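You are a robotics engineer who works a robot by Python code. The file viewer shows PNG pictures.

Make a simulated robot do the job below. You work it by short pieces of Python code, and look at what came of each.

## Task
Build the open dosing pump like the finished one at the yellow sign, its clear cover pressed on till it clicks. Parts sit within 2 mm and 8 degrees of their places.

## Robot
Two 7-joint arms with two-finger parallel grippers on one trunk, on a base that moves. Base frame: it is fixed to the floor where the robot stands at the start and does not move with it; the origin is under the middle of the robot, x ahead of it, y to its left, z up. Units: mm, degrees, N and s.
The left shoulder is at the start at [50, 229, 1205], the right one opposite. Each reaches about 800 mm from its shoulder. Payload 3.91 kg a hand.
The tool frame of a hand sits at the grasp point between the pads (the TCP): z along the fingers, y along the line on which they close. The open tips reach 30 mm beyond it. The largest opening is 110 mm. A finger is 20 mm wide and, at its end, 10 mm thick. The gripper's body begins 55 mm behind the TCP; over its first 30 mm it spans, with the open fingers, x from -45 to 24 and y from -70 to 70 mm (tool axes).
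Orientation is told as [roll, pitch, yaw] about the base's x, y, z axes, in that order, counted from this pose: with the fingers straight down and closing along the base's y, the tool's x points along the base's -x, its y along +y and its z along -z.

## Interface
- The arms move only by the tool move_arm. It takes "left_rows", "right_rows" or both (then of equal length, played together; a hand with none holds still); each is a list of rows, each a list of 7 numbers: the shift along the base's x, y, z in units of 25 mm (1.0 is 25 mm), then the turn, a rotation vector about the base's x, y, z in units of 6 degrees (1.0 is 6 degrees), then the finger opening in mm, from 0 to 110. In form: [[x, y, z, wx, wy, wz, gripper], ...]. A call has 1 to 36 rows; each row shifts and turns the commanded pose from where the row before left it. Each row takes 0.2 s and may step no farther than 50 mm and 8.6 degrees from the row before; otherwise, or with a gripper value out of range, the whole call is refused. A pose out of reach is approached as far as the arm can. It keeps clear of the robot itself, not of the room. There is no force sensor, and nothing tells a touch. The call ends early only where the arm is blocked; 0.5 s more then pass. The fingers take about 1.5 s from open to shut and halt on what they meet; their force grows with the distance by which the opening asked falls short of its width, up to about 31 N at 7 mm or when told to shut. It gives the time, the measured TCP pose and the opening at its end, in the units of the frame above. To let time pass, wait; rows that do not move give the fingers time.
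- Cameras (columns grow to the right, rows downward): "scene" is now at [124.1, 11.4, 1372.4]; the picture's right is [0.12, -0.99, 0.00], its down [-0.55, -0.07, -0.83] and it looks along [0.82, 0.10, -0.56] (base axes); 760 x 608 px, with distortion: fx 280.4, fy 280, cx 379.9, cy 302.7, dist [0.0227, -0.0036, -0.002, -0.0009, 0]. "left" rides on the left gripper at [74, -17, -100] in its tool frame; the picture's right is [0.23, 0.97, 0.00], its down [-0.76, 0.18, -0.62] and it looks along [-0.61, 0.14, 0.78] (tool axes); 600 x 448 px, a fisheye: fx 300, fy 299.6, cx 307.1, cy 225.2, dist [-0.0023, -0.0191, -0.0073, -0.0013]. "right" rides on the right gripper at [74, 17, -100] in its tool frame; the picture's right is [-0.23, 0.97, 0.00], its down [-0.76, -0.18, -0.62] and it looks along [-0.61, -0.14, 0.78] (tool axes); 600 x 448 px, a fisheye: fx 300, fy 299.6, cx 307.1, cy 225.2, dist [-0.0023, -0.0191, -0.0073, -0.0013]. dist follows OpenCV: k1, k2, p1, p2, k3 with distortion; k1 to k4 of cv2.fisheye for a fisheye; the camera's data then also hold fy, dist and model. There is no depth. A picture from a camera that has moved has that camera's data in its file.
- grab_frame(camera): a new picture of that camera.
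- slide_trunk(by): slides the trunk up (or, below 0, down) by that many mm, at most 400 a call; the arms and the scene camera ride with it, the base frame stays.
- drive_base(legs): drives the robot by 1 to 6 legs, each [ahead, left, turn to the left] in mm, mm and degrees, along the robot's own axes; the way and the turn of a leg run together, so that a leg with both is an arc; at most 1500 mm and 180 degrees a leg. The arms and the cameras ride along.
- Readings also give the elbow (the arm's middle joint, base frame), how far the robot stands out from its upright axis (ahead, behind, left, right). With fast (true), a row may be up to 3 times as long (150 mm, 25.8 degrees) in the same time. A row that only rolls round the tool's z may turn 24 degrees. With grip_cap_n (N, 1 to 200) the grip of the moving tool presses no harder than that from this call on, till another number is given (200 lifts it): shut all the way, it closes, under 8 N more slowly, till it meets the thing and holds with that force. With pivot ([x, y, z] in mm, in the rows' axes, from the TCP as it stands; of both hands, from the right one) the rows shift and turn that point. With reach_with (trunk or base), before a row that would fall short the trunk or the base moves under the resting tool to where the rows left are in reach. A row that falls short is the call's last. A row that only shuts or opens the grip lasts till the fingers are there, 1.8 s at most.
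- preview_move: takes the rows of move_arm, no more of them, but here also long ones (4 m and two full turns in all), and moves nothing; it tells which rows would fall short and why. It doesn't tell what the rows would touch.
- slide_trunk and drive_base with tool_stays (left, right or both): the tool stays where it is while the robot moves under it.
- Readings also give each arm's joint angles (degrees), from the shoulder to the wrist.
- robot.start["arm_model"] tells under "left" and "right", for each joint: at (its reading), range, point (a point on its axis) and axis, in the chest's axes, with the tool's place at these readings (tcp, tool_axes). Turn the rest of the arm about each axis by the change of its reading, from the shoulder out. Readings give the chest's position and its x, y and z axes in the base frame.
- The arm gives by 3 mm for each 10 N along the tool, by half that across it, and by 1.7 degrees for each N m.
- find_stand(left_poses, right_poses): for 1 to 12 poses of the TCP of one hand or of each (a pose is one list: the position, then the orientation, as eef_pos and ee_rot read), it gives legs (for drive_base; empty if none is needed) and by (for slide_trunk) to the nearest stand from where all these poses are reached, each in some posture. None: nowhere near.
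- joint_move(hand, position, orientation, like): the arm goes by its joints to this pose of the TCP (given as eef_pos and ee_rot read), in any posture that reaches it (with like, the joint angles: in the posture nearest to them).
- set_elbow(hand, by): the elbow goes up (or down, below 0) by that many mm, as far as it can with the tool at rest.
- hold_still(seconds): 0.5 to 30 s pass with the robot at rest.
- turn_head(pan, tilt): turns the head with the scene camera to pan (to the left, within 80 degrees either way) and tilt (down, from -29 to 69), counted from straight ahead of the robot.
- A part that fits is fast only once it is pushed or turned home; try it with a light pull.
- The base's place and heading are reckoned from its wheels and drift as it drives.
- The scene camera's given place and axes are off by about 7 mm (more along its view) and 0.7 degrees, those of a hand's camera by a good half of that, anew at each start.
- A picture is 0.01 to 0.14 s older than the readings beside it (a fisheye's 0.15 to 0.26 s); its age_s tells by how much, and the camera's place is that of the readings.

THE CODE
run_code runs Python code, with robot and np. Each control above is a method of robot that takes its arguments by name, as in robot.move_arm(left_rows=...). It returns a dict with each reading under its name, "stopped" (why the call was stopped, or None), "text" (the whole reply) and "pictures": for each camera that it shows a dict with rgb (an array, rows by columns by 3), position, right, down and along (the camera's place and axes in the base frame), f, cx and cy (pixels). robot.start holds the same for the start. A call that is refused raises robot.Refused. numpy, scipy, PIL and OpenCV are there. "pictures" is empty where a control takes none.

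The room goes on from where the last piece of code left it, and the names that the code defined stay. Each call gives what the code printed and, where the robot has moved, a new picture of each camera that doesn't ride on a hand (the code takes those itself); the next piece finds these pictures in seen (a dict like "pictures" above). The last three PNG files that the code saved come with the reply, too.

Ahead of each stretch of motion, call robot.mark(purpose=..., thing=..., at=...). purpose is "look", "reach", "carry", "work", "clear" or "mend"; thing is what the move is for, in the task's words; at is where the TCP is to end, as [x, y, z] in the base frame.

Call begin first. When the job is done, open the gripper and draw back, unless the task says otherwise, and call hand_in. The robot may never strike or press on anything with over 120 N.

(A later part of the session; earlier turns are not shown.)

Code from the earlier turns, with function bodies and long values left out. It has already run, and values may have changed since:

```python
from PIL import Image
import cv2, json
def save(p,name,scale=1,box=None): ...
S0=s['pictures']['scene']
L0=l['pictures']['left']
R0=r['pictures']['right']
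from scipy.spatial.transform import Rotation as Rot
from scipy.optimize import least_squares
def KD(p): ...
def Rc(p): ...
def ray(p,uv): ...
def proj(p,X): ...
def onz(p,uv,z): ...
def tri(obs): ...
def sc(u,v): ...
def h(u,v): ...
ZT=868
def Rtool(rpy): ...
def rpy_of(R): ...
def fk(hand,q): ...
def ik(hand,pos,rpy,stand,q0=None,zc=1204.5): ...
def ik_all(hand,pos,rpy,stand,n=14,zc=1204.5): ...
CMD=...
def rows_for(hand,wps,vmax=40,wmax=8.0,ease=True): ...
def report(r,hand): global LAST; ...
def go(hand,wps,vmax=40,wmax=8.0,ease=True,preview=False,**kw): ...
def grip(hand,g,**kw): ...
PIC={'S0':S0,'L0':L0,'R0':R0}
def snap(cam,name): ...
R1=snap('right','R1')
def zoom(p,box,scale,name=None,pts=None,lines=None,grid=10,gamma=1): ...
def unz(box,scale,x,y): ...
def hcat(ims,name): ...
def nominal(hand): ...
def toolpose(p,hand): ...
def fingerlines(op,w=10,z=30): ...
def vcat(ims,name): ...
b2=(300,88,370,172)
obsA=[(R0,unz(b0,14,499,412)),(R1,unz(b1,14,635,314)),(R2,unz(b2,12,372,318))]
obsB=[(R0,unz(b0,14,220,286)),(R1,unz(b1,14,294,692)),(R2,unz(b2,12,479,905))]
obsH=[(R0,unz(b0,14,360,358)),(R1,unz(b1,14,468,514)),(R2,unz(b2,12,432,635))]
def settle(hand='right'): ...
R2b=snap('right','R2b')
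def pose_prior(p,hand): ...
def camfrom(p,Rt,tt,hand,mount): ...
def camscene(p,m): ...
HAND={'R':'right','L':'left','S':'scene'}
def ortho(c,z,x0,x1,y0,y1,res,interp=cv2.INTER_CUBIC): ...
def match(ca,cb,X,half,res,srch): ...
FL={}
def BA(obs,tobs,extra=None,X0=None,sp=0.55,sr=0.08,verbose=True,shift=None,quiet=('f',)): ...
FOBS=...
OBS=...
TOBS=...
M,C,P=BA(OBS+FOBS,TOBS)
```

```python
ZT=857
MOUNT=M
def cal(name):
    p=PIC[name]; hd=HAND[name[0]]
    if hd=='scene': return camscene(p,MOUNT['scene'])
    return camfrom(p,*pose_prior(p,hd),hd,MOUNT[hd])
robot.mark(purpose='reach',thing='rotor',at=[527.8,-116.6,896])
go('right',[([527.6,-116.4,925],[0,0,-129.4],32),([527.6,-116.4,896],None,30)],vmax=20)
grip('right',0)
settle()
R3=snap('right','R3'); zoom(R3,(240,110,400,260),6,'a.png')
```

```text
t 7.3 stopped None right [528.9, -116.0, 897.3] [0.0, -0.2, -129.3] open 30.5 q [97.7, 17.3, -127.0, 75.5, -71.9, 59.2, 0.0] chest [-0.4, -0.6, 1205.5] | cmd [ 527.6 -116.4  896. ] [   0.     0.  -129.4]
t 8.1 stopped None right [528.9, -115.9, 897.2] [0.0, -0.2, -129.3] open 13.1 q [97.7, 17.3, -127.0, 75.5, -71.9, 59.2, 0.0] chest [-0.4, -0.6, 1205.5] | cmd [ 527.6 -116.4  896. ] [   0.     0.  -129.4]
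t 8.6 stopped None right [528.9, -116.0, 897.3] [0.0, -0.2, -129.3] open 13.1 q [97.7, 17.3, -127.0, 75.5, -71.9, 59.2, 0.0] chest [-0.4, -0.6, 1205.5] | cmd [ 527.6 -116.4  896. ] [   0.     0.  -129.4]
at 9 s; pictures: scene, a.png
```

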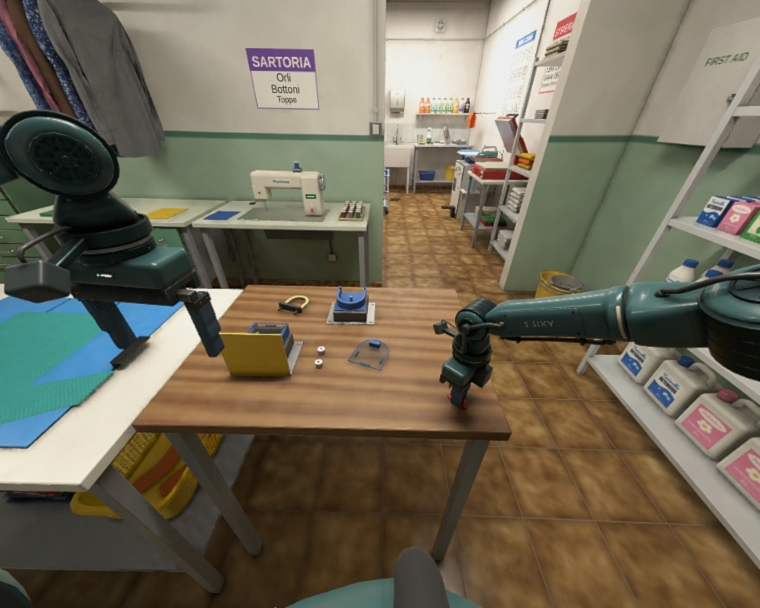

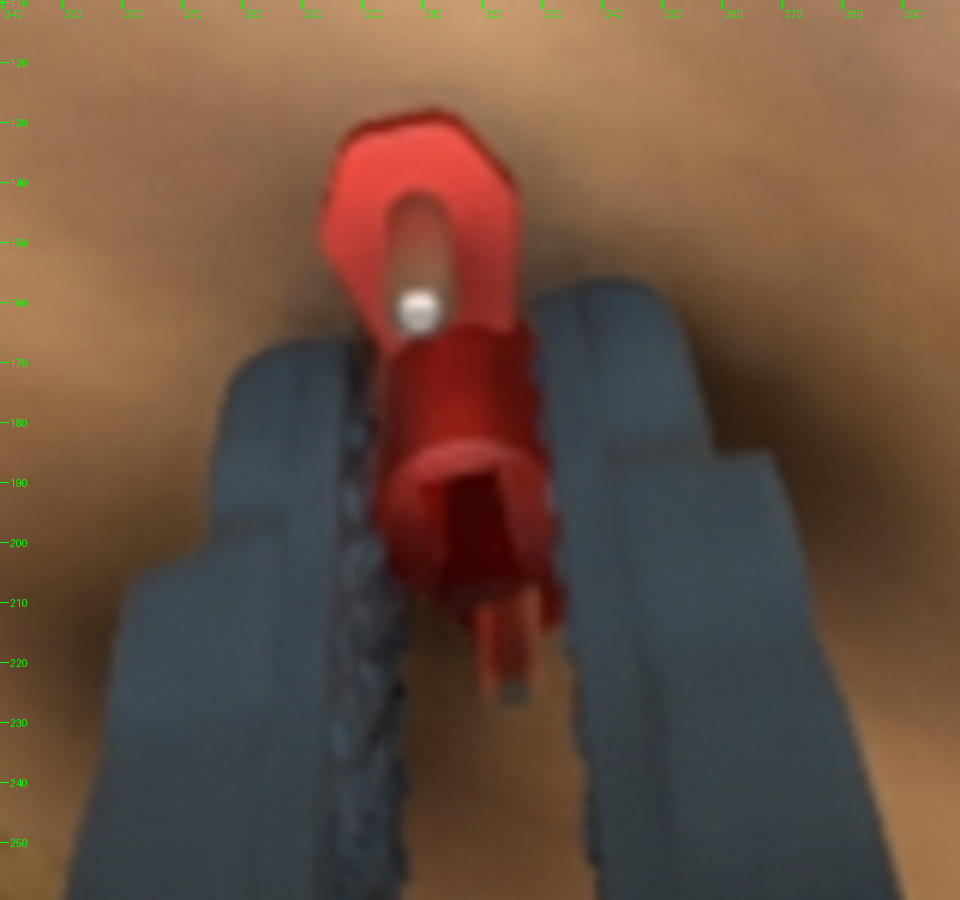

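```python
cS=cal('S0')
for n,uv,z in [('tabFL',(133,424),ZT),('tabFR',(511.4,432.4),ZT),('tabBL',(246,285),ZT),('tabBR',(456,289),ZT),
 ('plateFL',sc(505,212),ZT+3),('plateFR',sc(696,213),ZT+3),('plateBL',sc(530,128),ZT+3),('plateBR',sc(700,129),ZT+3),
 ('splateBR',sc(413,286),ZT+3),('splateFR',sc(367,415),ZT+3),
 ('barL',sc(316,133),ZT+18),('barR',sc(404,153),ZT+18),('loop',sc(410,103),ZT+10),
 ('covL',sc(594,358),ZT+4),('covR',sc(721,399),ZT+4),('covtop',sc(705,278),ZT+4),('knob',sc(700,288),ZT+15),
 ('shaft',sc(604,106),ZT+60),('FRleg',(438,558),0),('FLleg',(255,553),0)]:
    print(n,onz(cS,uv,z)[0])
cL=cal('L0');cR=cal('R0')
print('rol1',tri([(cS,sc(474,366)),(cL,h(436,427)),(cR,h(996,318))]))
print('rol2',tri([(cS,sc(485,314)),(cL,h(443,470)),(cR,h(997,361))]))
print('sign',tri([(cS,sc(324,258)),(cL,h(488,502)),(cR,h(1125,336))]))
print('sign',tri([(cS,sc(78,252)),(cL,h(711,525))]))
# how far do the legs/body stand out?
for z in (950,850,780):
    rows=[[ (350-528)/25,(0+116)/25,(1000-896)/25,0,0,0,13],[0,0,(z-1000)/25,0,0,0,13]]+[[-20/25,0,0,0,0,0,13]]*14
    print(z,robot.preview_move(right_rows=rows)['text'][:200])
zoom(R2b,(0,100,250,420),4,'a.png',grid=20,gamma=.7)
```

```text
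tabFL [396.5 529.4 857. ]
tabFR [ 468.2 -216.2  857. ]
tabBL [945.1 591.4 857. ]
tabBR [1018.6 -167.3  857. ]
plateFL [761.3 242.5 860. ]
plateFR [778.5 100.7 860. ]
plateBL [875.  253.4 860. ]
plateBR [892.1 112.9 860. ]
splateBR [672.7 281.8 860. ]
splateFR [557.7 269.1 860. ]
barL [823.5 412.8 875. ]
barR [805.6 334.  875. ]
loop [888.9 360.1 867. ]
covL [620.  144.4 861. ]
covR [595.6  60.2 861. ]
covtop [705.1  84.3 861. ]
knob [682.1  84.7 872. ]
shaft [828.8 178.4 917. ]
FRleg [ 494.1 -178.     0. ]
FLleg [428.7 502.2   0. ]
rol1 (array([591. , 213. , 875.4]), [array([-0.4, -0.3]), array([-0.2,  0.2]), array([-0.6, -0.4])])
rol2 (array([638.2, 221. , 873.7]), [array([-0.6, -0.2]), array([-0.3,  0.3]), array([-0.7, -0.4])])
sign (array([551.6, 271. , 988.6]), [array([-1.2, -0.5]), array([-0.8,  0. ]), array([-1.1, -0.4])])
sign (array([571.3, 429.4, 955.8]), [array([-0.4,  0.9]), array([-0.5,  1.3])])
950 right hand would fall short: row 11, 12, 13, 14, 15, 16 (row 11: the arm would meet the robot's body; short by 18.0 mm and 0.0 degrees; no clear posture reaches the last pose from here; it does with t
850 right hand would fall short: row 12, 13, 14, 15, 16 (row 12: the arm would meet the robot's body; short by 15.0 mm and 0.0 degrees; no clear posture reaches the last pose from here; it does with the b
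780 right hand would fall short: row 11, 12, 13, 14, 15, 16 (row 11: the arm would meet the robot's body; short by 12.0 mm and 0.0 degrees; no clear posture reaches the last pose from here; it does with t
at 9 s; pictures: scene, a.png
```

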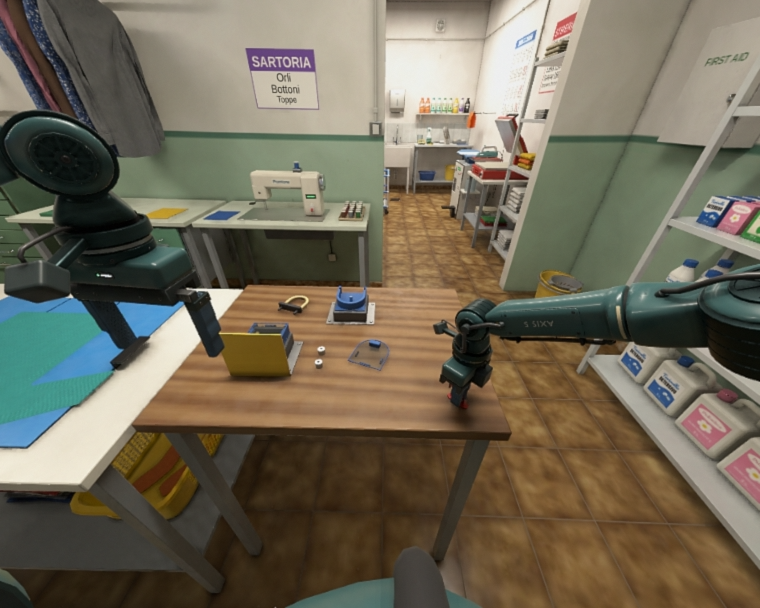

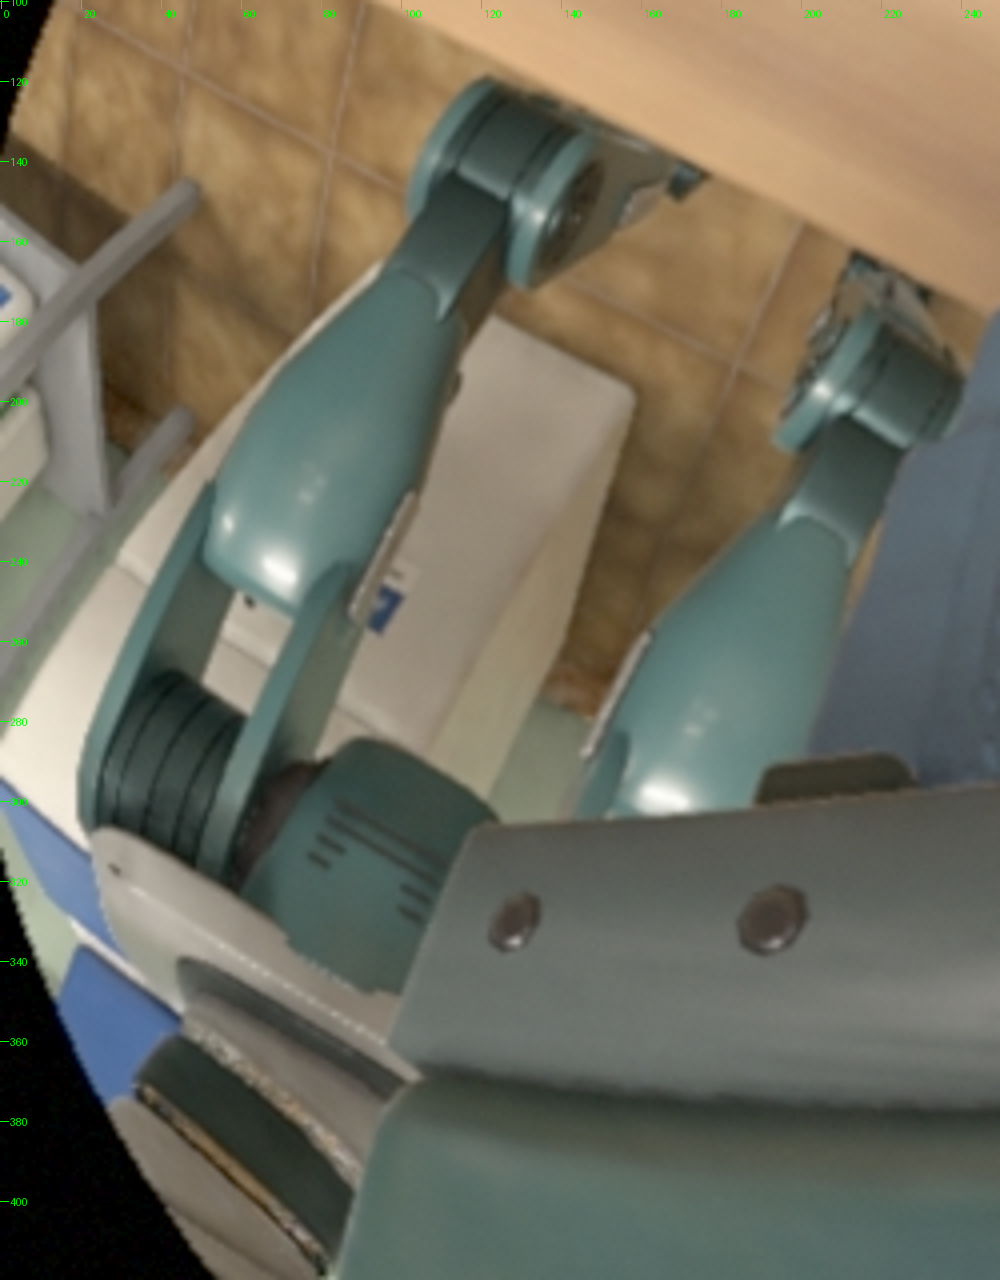

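```python
robot.mark(purpose='carry',thing='rotor',at=[727,112,1060])
go('right',[([527.6,-116.4,935],None,0),([440,-65,1060],[0,0,-90],0)])
r=robot.drive_base(legs=[[296,127,5.5]]); print(r['text'])
LAST=r
```

```text
t 10.6 stopped None right [442.0, -63.1, 1058.8] [-0.1, -0.1, -90.1] open 13.1 q [116.4, 21.4, -115.1, 98.9, -66.9, 73.1, -21.5] chest [0.3, -1.0, 1205.4] | cmd [ 440.  -65. 1060.] [  0.   0. -90.]
time: 13.0
left_eef_pos: [607.7, 478.4, 1157.8]
left_ee_rot: [0.0, -0.1, 5.3]
left_opening: 109.9
left_joint angles: [-17.2, 121.8, 31.3, 118.6, 121.7, -84.7, 40.5]
left_elbow: [351.7, 636.6, 1362.5]
right_eef_pos: [729.1, 119.4, 1057.3]
right_ee_rot: [0.2, -0.2, -84.6]
right_opening: 13.1
right_joint angles: [116.5, 21.4, -115.2, 99.0, -67.2, 72.9, -21.2]
right_elbow: [631.5, -154.3, 1329.7]
trunk travel left (down, up): [-425.0, 78.0]
robot x, y, heading: [285.1, 139.3, 5.3]
stands out: [497.0, 295.0, 561.0, 391.0]
chest position: [283.2, 140.5, 1205.4]
chest axes: [[0.9955, 0.0944, -0.0004], [-0.0944, 0.9955, 0.0], [0.0004, 0.0, 1.0]]
head pan, tilt: [6.8, 33.8]
at 13 s; pictures: scene
```

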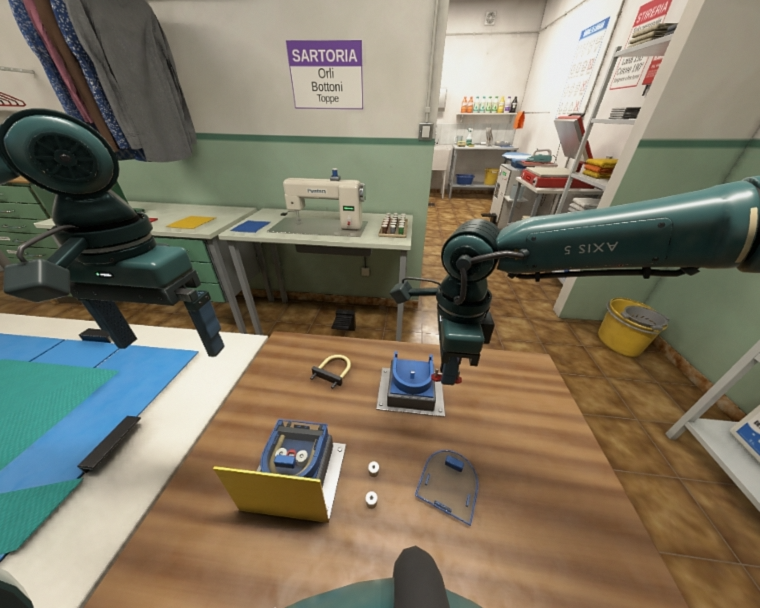

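```python
settle()
S2=snap('scene','S2'); R4=snap('right','R4'); L1=snap('left','L1')
zoom(S2,(245,405,355,500),10,'a.png'); save(R4,'b.png',2); zoom(S2,(300,340,470,425),7,'c.png')
```

```text
t 13.5 stopped None right [729.3, 119.6, 1057.5] [0.2, -0.1, -84.6] open 13.1 q [116.5, 21.4, -115.2, 99.0, -67.2, 72.9, -21.2] chest [283.2, 140.8, 1205.5] | cmd [ 440.  -65. 1060.] [  0.   0. -90.]
at 13 s; pictures: scene, a.png, b.png, c.png
```

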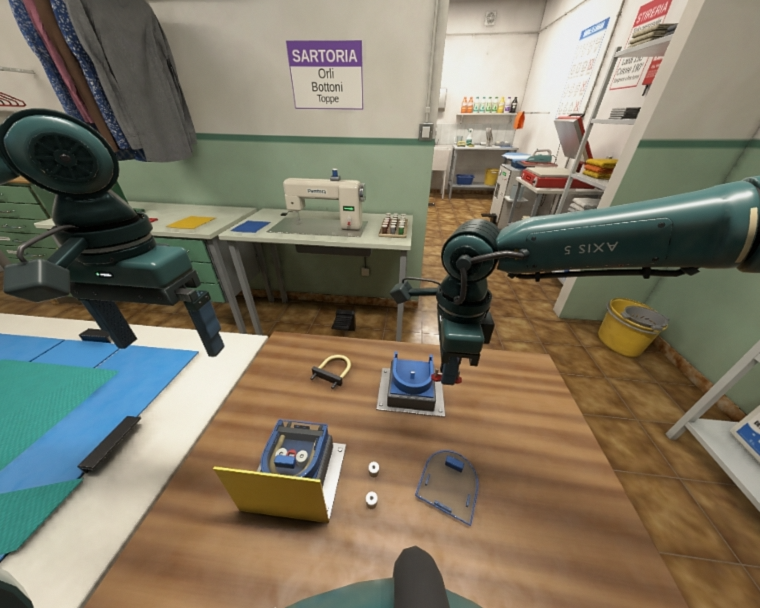

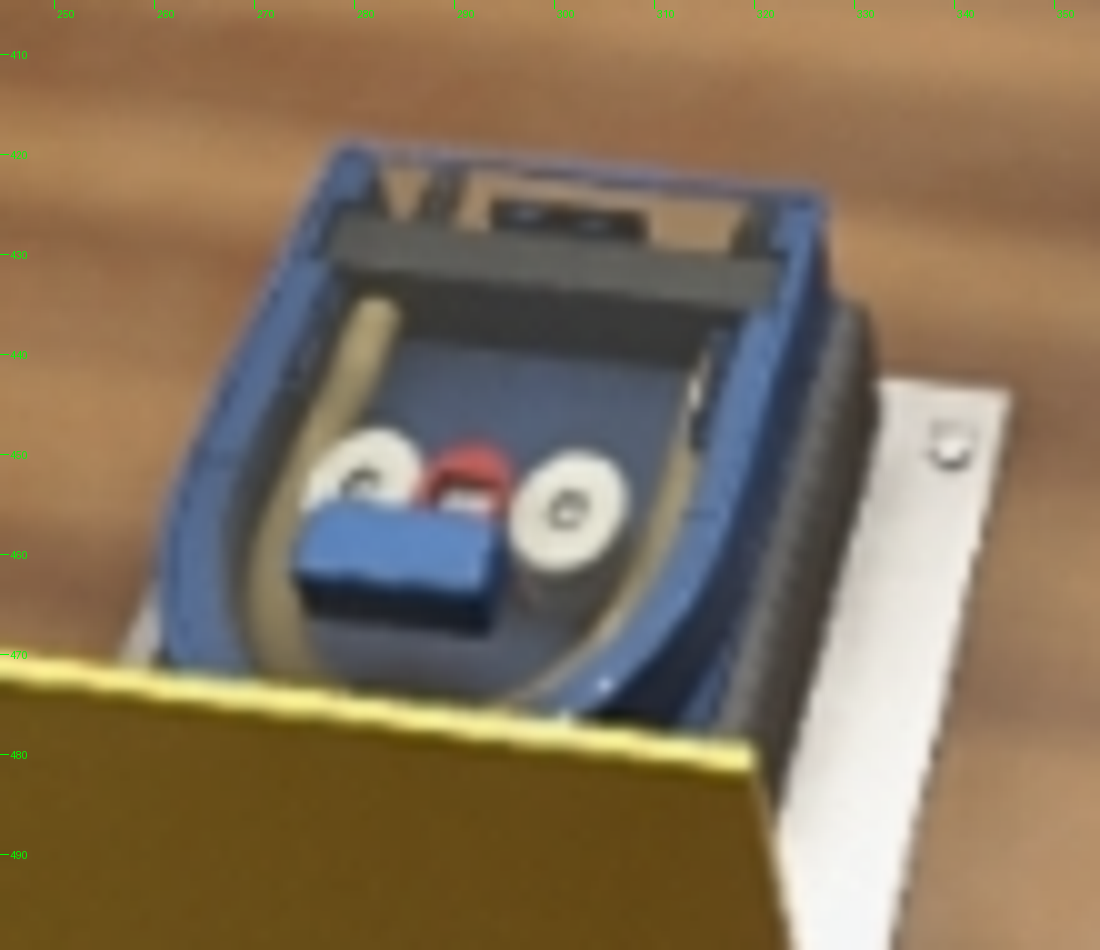

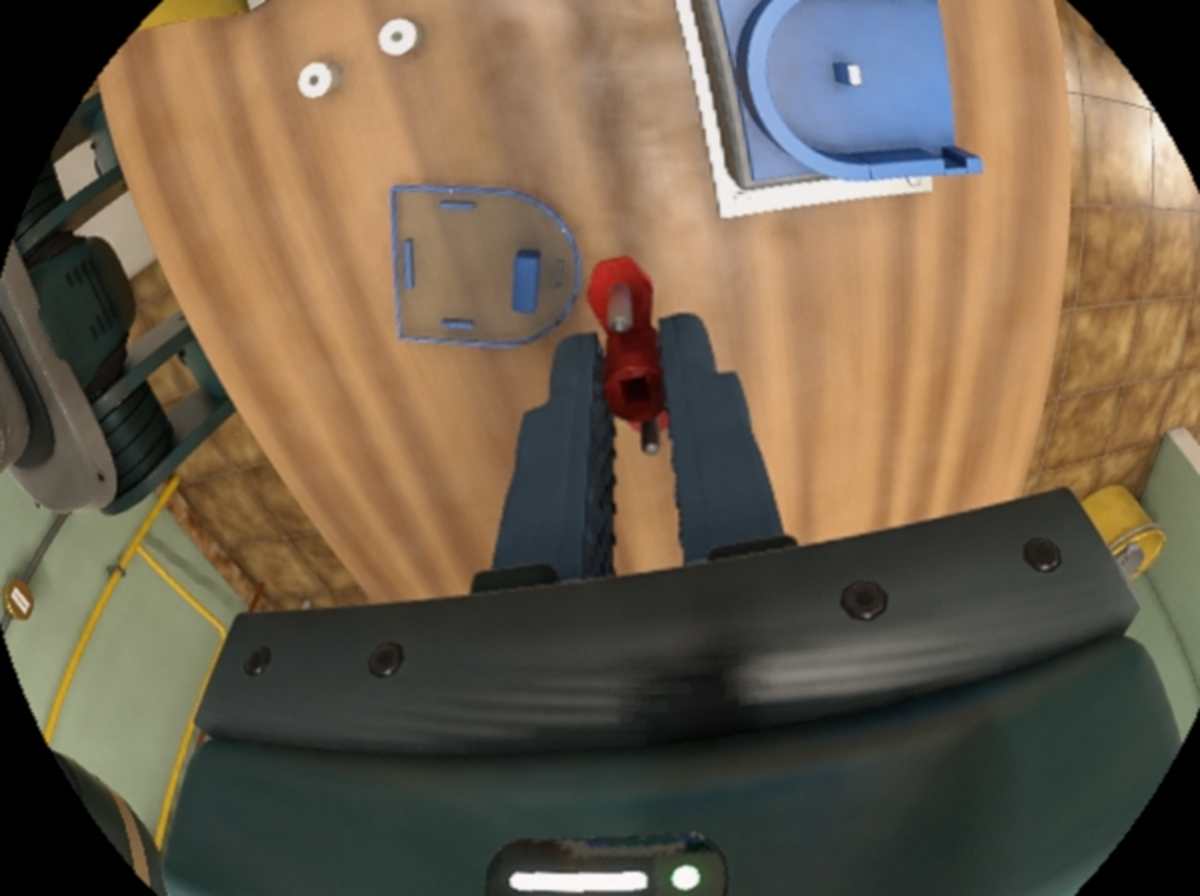

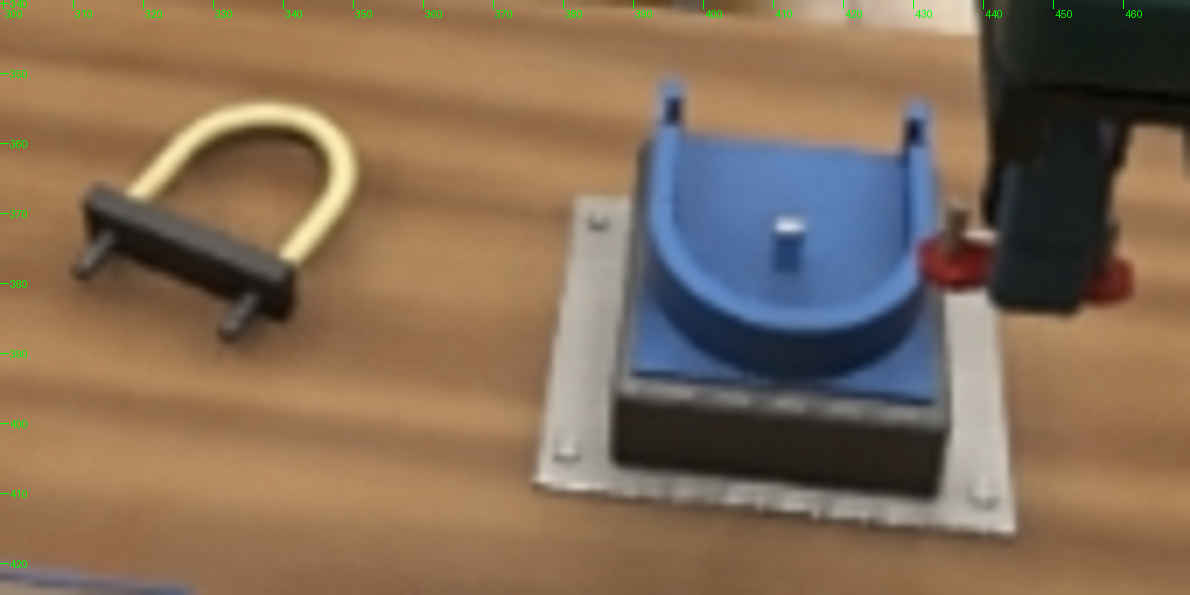

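```python
for hd,p in (('right',R4),('left',L1)):
    Rt,tt=pose_prior(p,hd); print(tt,rpy_of(Rt))
CMD['right']=[pose_prior(R4,'right')[1],Rtool([0,0,-84.6]),0]; CMD['left']=[pose_prior(L1,'left')[1],Rtool([0,0,5.4]),110]
bR4=(330,0,500,115); zoom(R4,bR4,7,'a.png')
zoom(R4,(185,82,300,182),9,'b.png')
save(L1,'c.png',2)
cS2=cal('S2');cR4=cal('R4')
print(tri([(cS2,(412.4,371.8)),(cR4,(427,37))]))
```

```text
[ 729.   119.3 1058.4] [  0.2  -0.1 -84.6]
[ 608.5  477.5 1156.9] [-0.  -0.1  5.3]
(array([825.1, 177.1, 920.3]), [array([-0.4,  0. ]), array([0.3, 1. ])])
at 13 s; pictures: a.png, b.png, c.png
```

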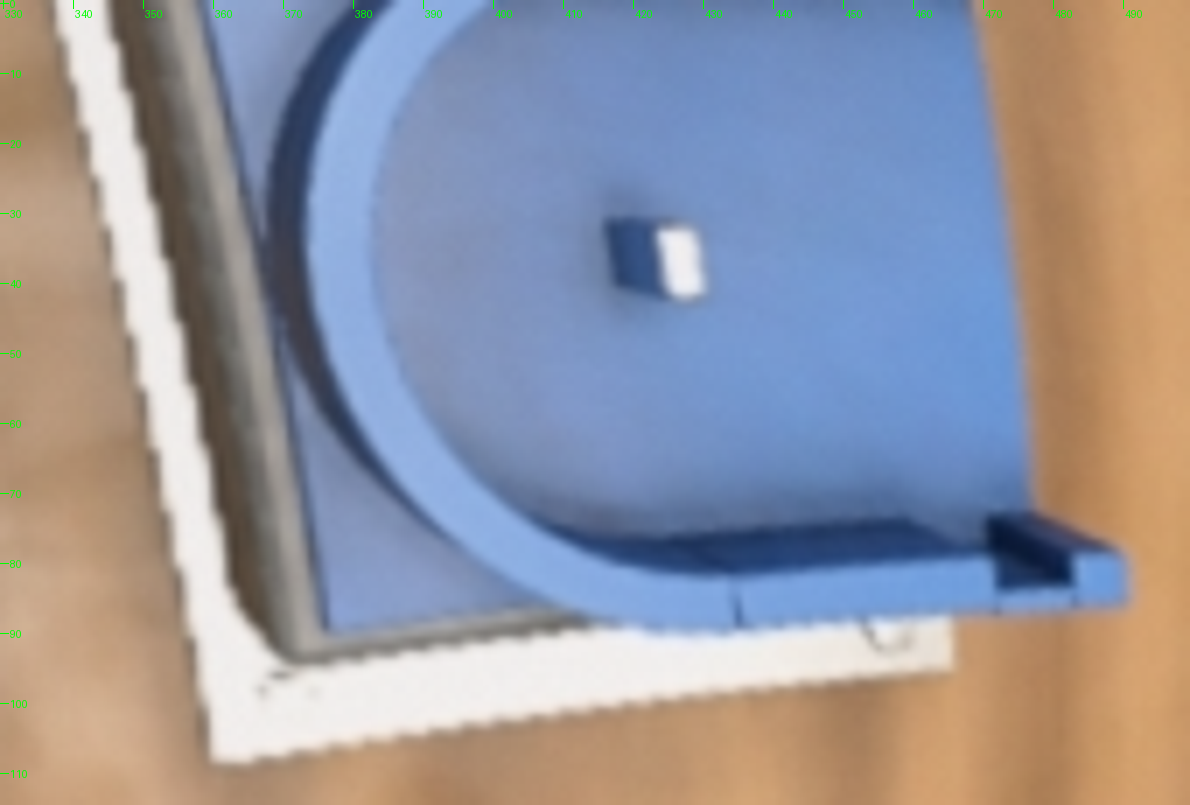

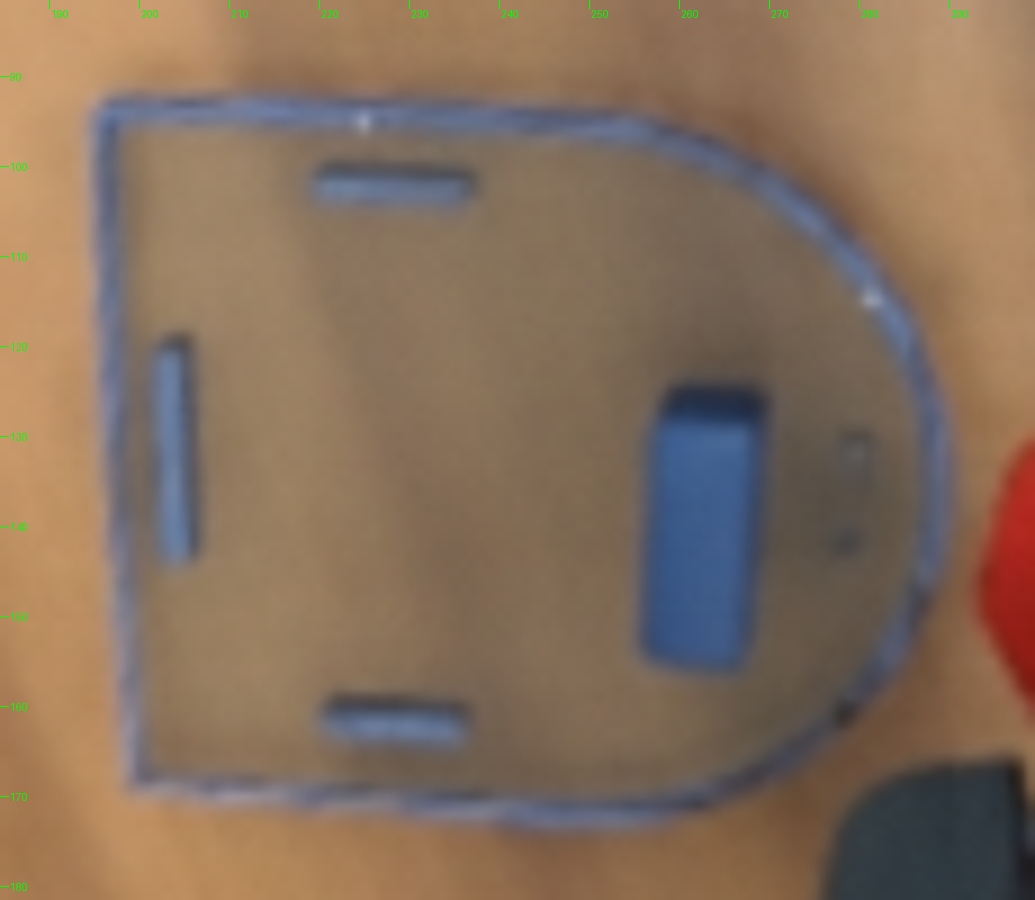

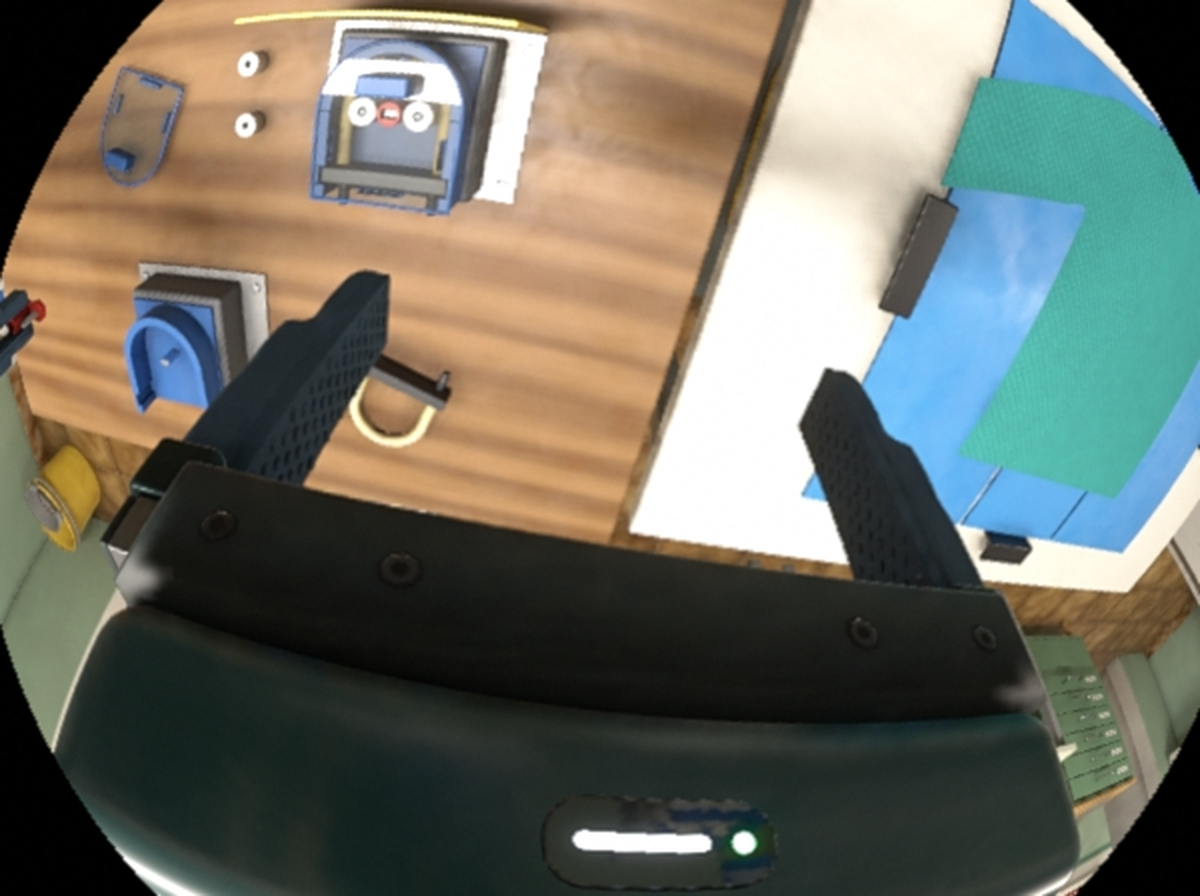

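```python
zoom(L1,(145,5,280,115),8,'a.png'); zoom(L1,(55,125,145,215),10,'b.png'); zoom(S2,(370,345,450,420),12,'c.png')
```

```text
at 13 s; pictures: a.png, b.png, c.png
```

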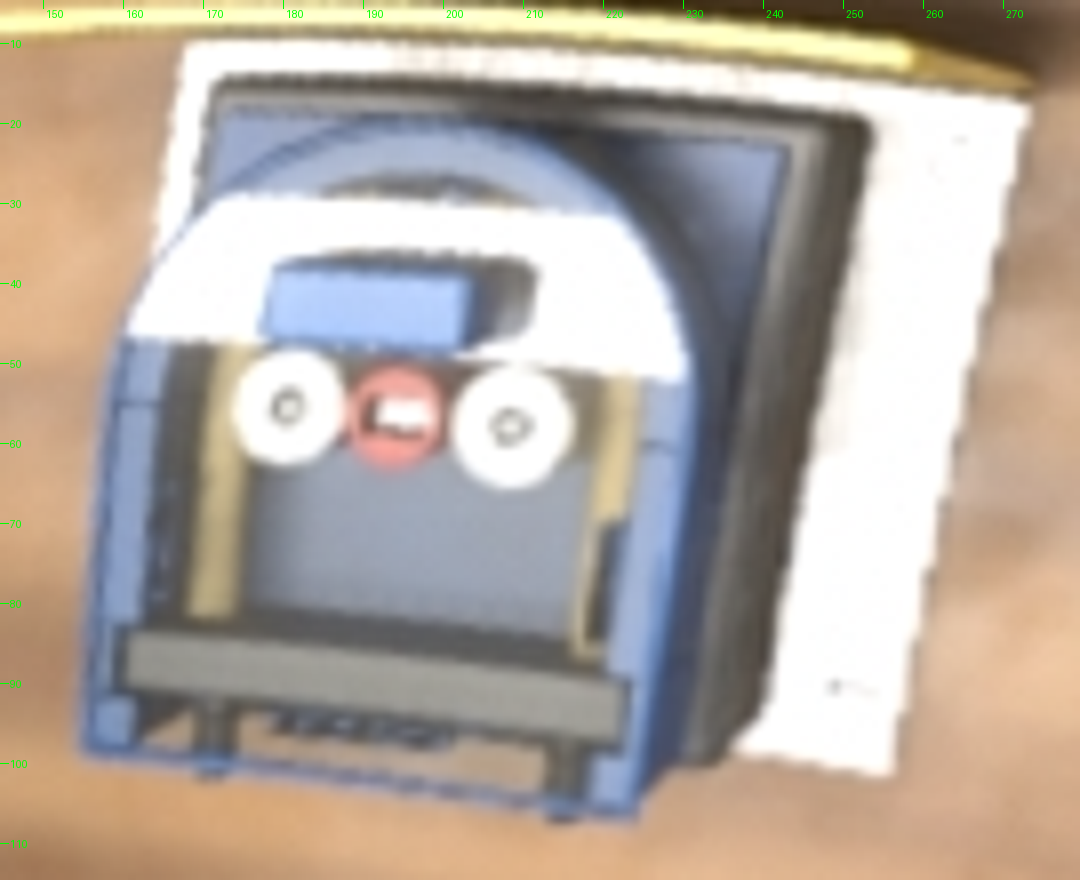

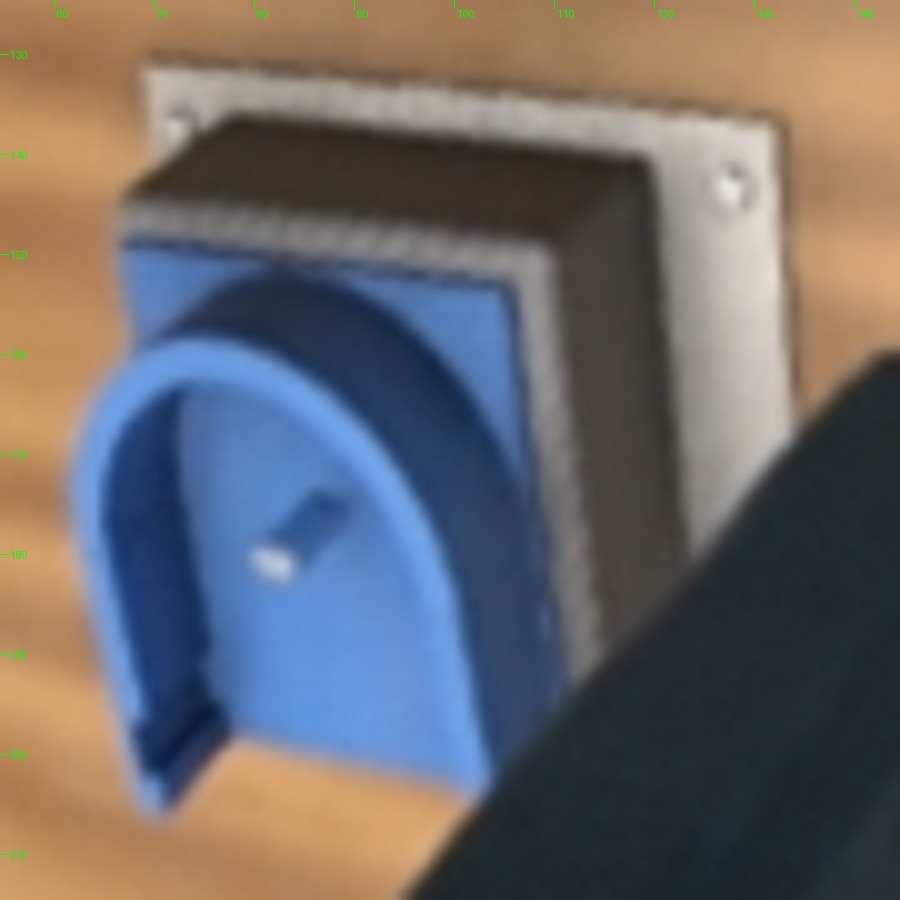

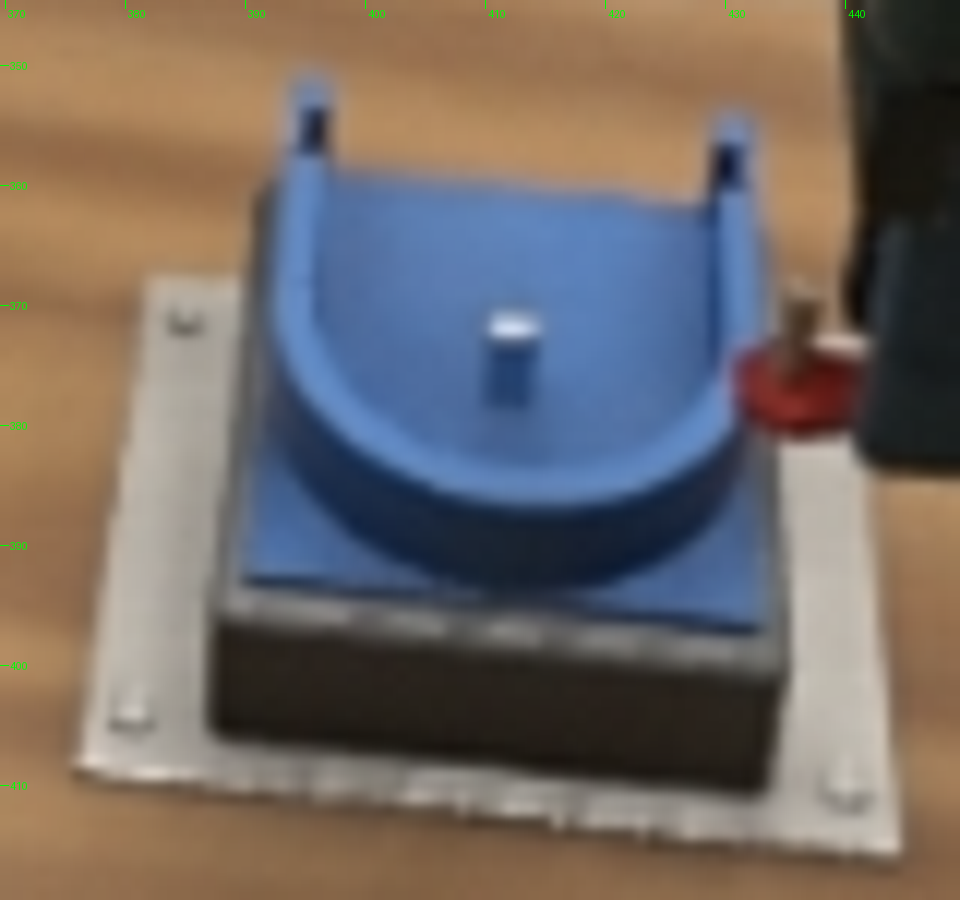

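```python
uR=lambda x,y:unz(bR4,7,x,y); uL=lambda x,y:unz((55,125),10,x,y); uS=lambda x,y:unz((370,345),12,x,y)
OB2=[('R4','shaft',uR(681,262),.3),('L1','shaft',uL(274,564),.4),('S2','shaft',uS(514,326),.4),
('R4','plFR',uR(213,765),.6),('L1','plFR',uL(143,66),.6),('S2','plFR',uS(901,850),.6),
('L1','plFL',uL(780,122),.6),('S2','plFL',uS(76,765),.6),
('R4','blFR',uR(329,632),.5),('L1','blFR',uL(120,247),.6),('S2','blFR',uS(757,622),.6),
('L1','blFL',uL(515,290),.6),('S2','blFL',uS(246,575),.6),
('R4','wR',uR(1101,578),.5),('L1','wR',uL(156,797),.7),('S2','wR',uS(733,127),.6),
('R4','ro1',h(314,79),.5),('L1','ro1',h(249,64),.5),('S2','ro1',(371,497.5),.7),
('R4','ro2',h(397,36),.5),('L1','ro2',h(246,125),.5),('S2','ro2',(373.5,466),.7)]
M,C,P=BA(OBS+FOBS+OB2,TOBS)
hcat([zoom(R4,(140,0,220,60),8,pts=proj(C['R4'],[P['ro1'],P['ro2']])),zoom(L1,(105,15,145,75),8,pts=proj(C['L1'],[P['ro1'],P['ro2']])),zoom(S2,(355,452,390,512),8,pts=proj(C['S2'],[P['ro1'],P['ro2']]))],'a.png')
```

```text
L0 A:-0.5,0.6 B:0.0,0.2 H:-0.2,0.1 T:0.3,-0.3 (10, -55, 30):0.3,-0.0 (-10, -55, 30):0.0,0.1 (10, 55, 30):-0.0,-0.0 (-10, 55, 30):-0.3,-0.3
L1 shaft:0.3,0.2 plFR:0.0,-0.0 plFL:-0.1,0.2 blFR:0.1,-0.1 blFL:0.0,-0.0 wR:0.0,-0.0 ro1:-0.2,-0.2 ro2:-0.2,0.1
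R0 A:0.2,-0.2 B:-0.0,-0.1 H:0.1,-0.2 T:0.1,0.0 (10, -55, 30):-0.8,-0.5 (-10, -55, 30):-0.1,0.1 (10, 55, 30):0.0,0.1 (-10, 55, 30):-0.2,-0.1
R1 A:-0.1,-0.1 B:-0.0,0.1 H:-0.0,0.2 T:0.4,0.2
R2b A:0.0,-0.0 B:-0.0,-0.0 H:0.0,-0.0 T:-0.2,0.1 (10, -22, 30):0.2,0.2 (-10, -22, 30):0.6,0.7 (10, 22, 30):-0.0,0.4
R4 shaft:-0.1,0.1 plFR:0.0,0.1 blFR:-0.0,-0.0 wR:-0.0,0.0 ro1:0.1,-0.1 ro2:0.1,-0.1
S0 A:0.2,0.1 B:-0.0,0.0 H:-0.0,-0.1 T:0.0,0.0
S2 shaft:-0.0,-0.3 plFR:-0.1,0.0 plFL:-0.1,0.3 blFR:0.2,-0.2 blFL:0.0,-0.0 wR:-0.0,-0.0 ro1:-0.2,-0.0 ro2:-0.3,0.5
cost 36.8 n 182
right [-2.16, -5.25, 3.77, 0.23, 0.05, -0.12] [0.48, 0.26, 0.89, 0.06, 0.06, 0.11]
left [-3.27, 2.22, 0.1, 0.09, -0.0, -0.38] [0.51, 0.4, 0.85, 0.09, 0.11, 0.11]
scene [1.62, -0.39, -8.7, 0.21, 0.33, -0.36] [1.26, 1.3, 1.97, 0.12, 0.13, 0.11]
fing [-0.44, 0.99, -0.03] [0.15, 0.27, 0.49]
L0 [0.07, 0.08, 0.26, 0.02, 0.01, -0.02]
L1 [0.19, -0.03, 0.16, -0.02, -0.01, 0.04]
R0 [-0.34, 0.41, -0.25, -0.01, 0.02, 0.03]
R1 [0.02, -0.16, 0.18, -0.01, -0.02, 0.01]
R2b [0.25, -0.13, -0.18, 0.01, 0.0, 0.01]
R4 [-0.15, -0.13, -0.25, -0.01, 0.0, -0.02]
S0 [0.18, 0.06, 0.01, -0.01, 0.04, -0.02]
S2 [-0.16, -0.07, -0.05, 0.01, -0.03, 0.01]
A [ 538.6 -103.3  879. ] [0.5 0.5 1.2]
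B [ 517.  -129.6  879.4] [0.5 0.6 1.1]
H [ 527.8 -116.5  881.3] [0.5 0.6 1.2]
T [ 468.1 -216.4  857. ] [0.7 0.9 1.3]
blFL [775.5 216.9 903.2] [1.8 1.3 2.8]
blFR [783.8 130.3 905.4] [0.9 1.  2.3]
plFL [760.2 243.5 862.9] [1.9 1.3 3.1]
plFR [774.2 101.4 864.5] [1.  1.2 2.5]
ro1 [593.  213.  875.4] [0.7 0.8 1.7]
ro2 [639.  220.  875.9] [0.7 0.8 1.7]
shaft [822.7 177.8 924.7] [1.1 0.8 2.1]
wR [876.7 143.1 928.8] [2.1 1.1 3. ]
at 13 s; pictures: a.png
```

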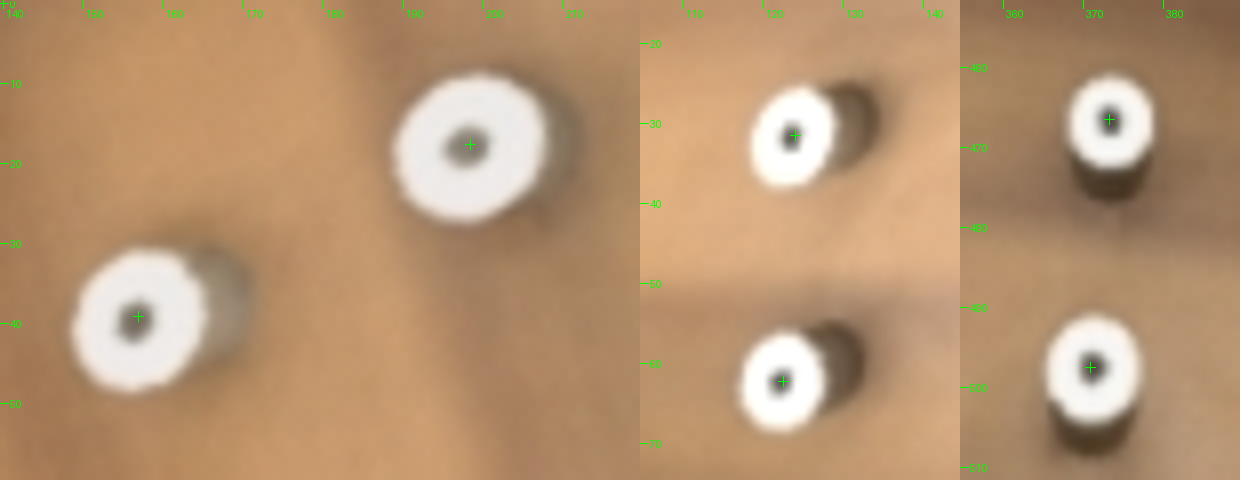

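```python
MOUNT=M
go('right',[([824,143,982],[0,0,-84.4],0)],preview=True)
robot.mark(purpose='carry',thing='rotor',at=[822.7,177.8,944])
go('right',[([800,135,1005],[0,0,-84.4],0),([825,146,982],None,0)],vmax=30)
settle()
R5=snap('right','R5'); S3=snap('scene','S3'); L2=snap('left','L2')
bR5=(200,10,440,250); zoom(R5,bR5,5,'a.png',grid=20)
```

```text
5 every row is in reach
t 15.1 stopped None right [824.0, 145.5, 981.3] [0.2, -0.1, -84.6] open 13.1 q [101.8, 10.3, -116.6, 70.3, -70.1, 71.7, -35.9] chest [283.3, 140.8, 1205.5] | cmd [825. 146. 982.] [  0.    0.  -84.4]
t 15.6 stopped None right [823.7, 145.7, 981.5] [0.2, -0.1, -84.6] open 13.1 q [101.9, 10.3, -116.6, 70.3, -70.1, 71.7, -35.8] chest [283.2, 140.7, 1205.5] | cmd [825. 146. 982.] [  0.    0.  -84.4]
at 16 s; pictures: scene, a.png
```

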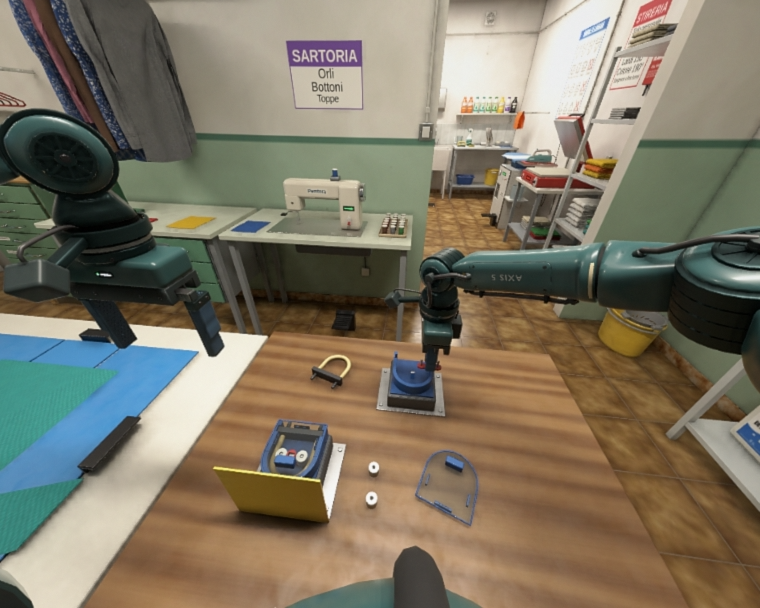

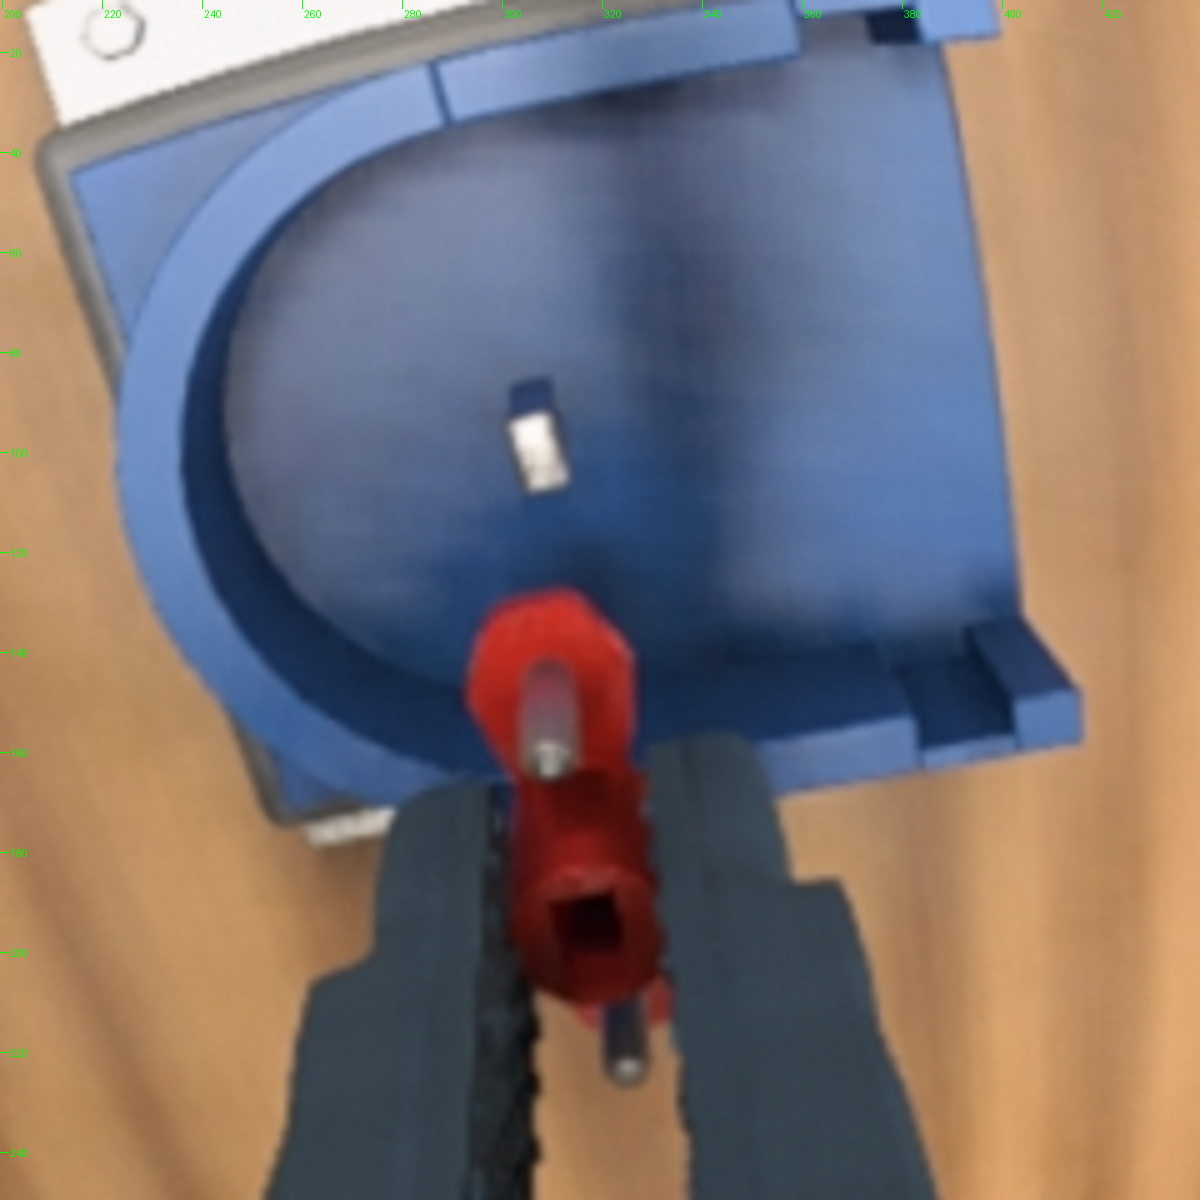

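```python
hcat([zoom(R5,(290,78,326,116),16),zoom(R5,(372,125,424,172),13)],'a.png')
hcat([zoom(R5,(275,0,405,45),10)],'b.png')
hcat([zoom(R5,(285,120,345,232),10,gamma=.6),zoom(R3,(285,120,345,232),10,gamma=.6)],'c.png')
```

```text
at 16 s; pictures: a.png, b.png, c.png
```

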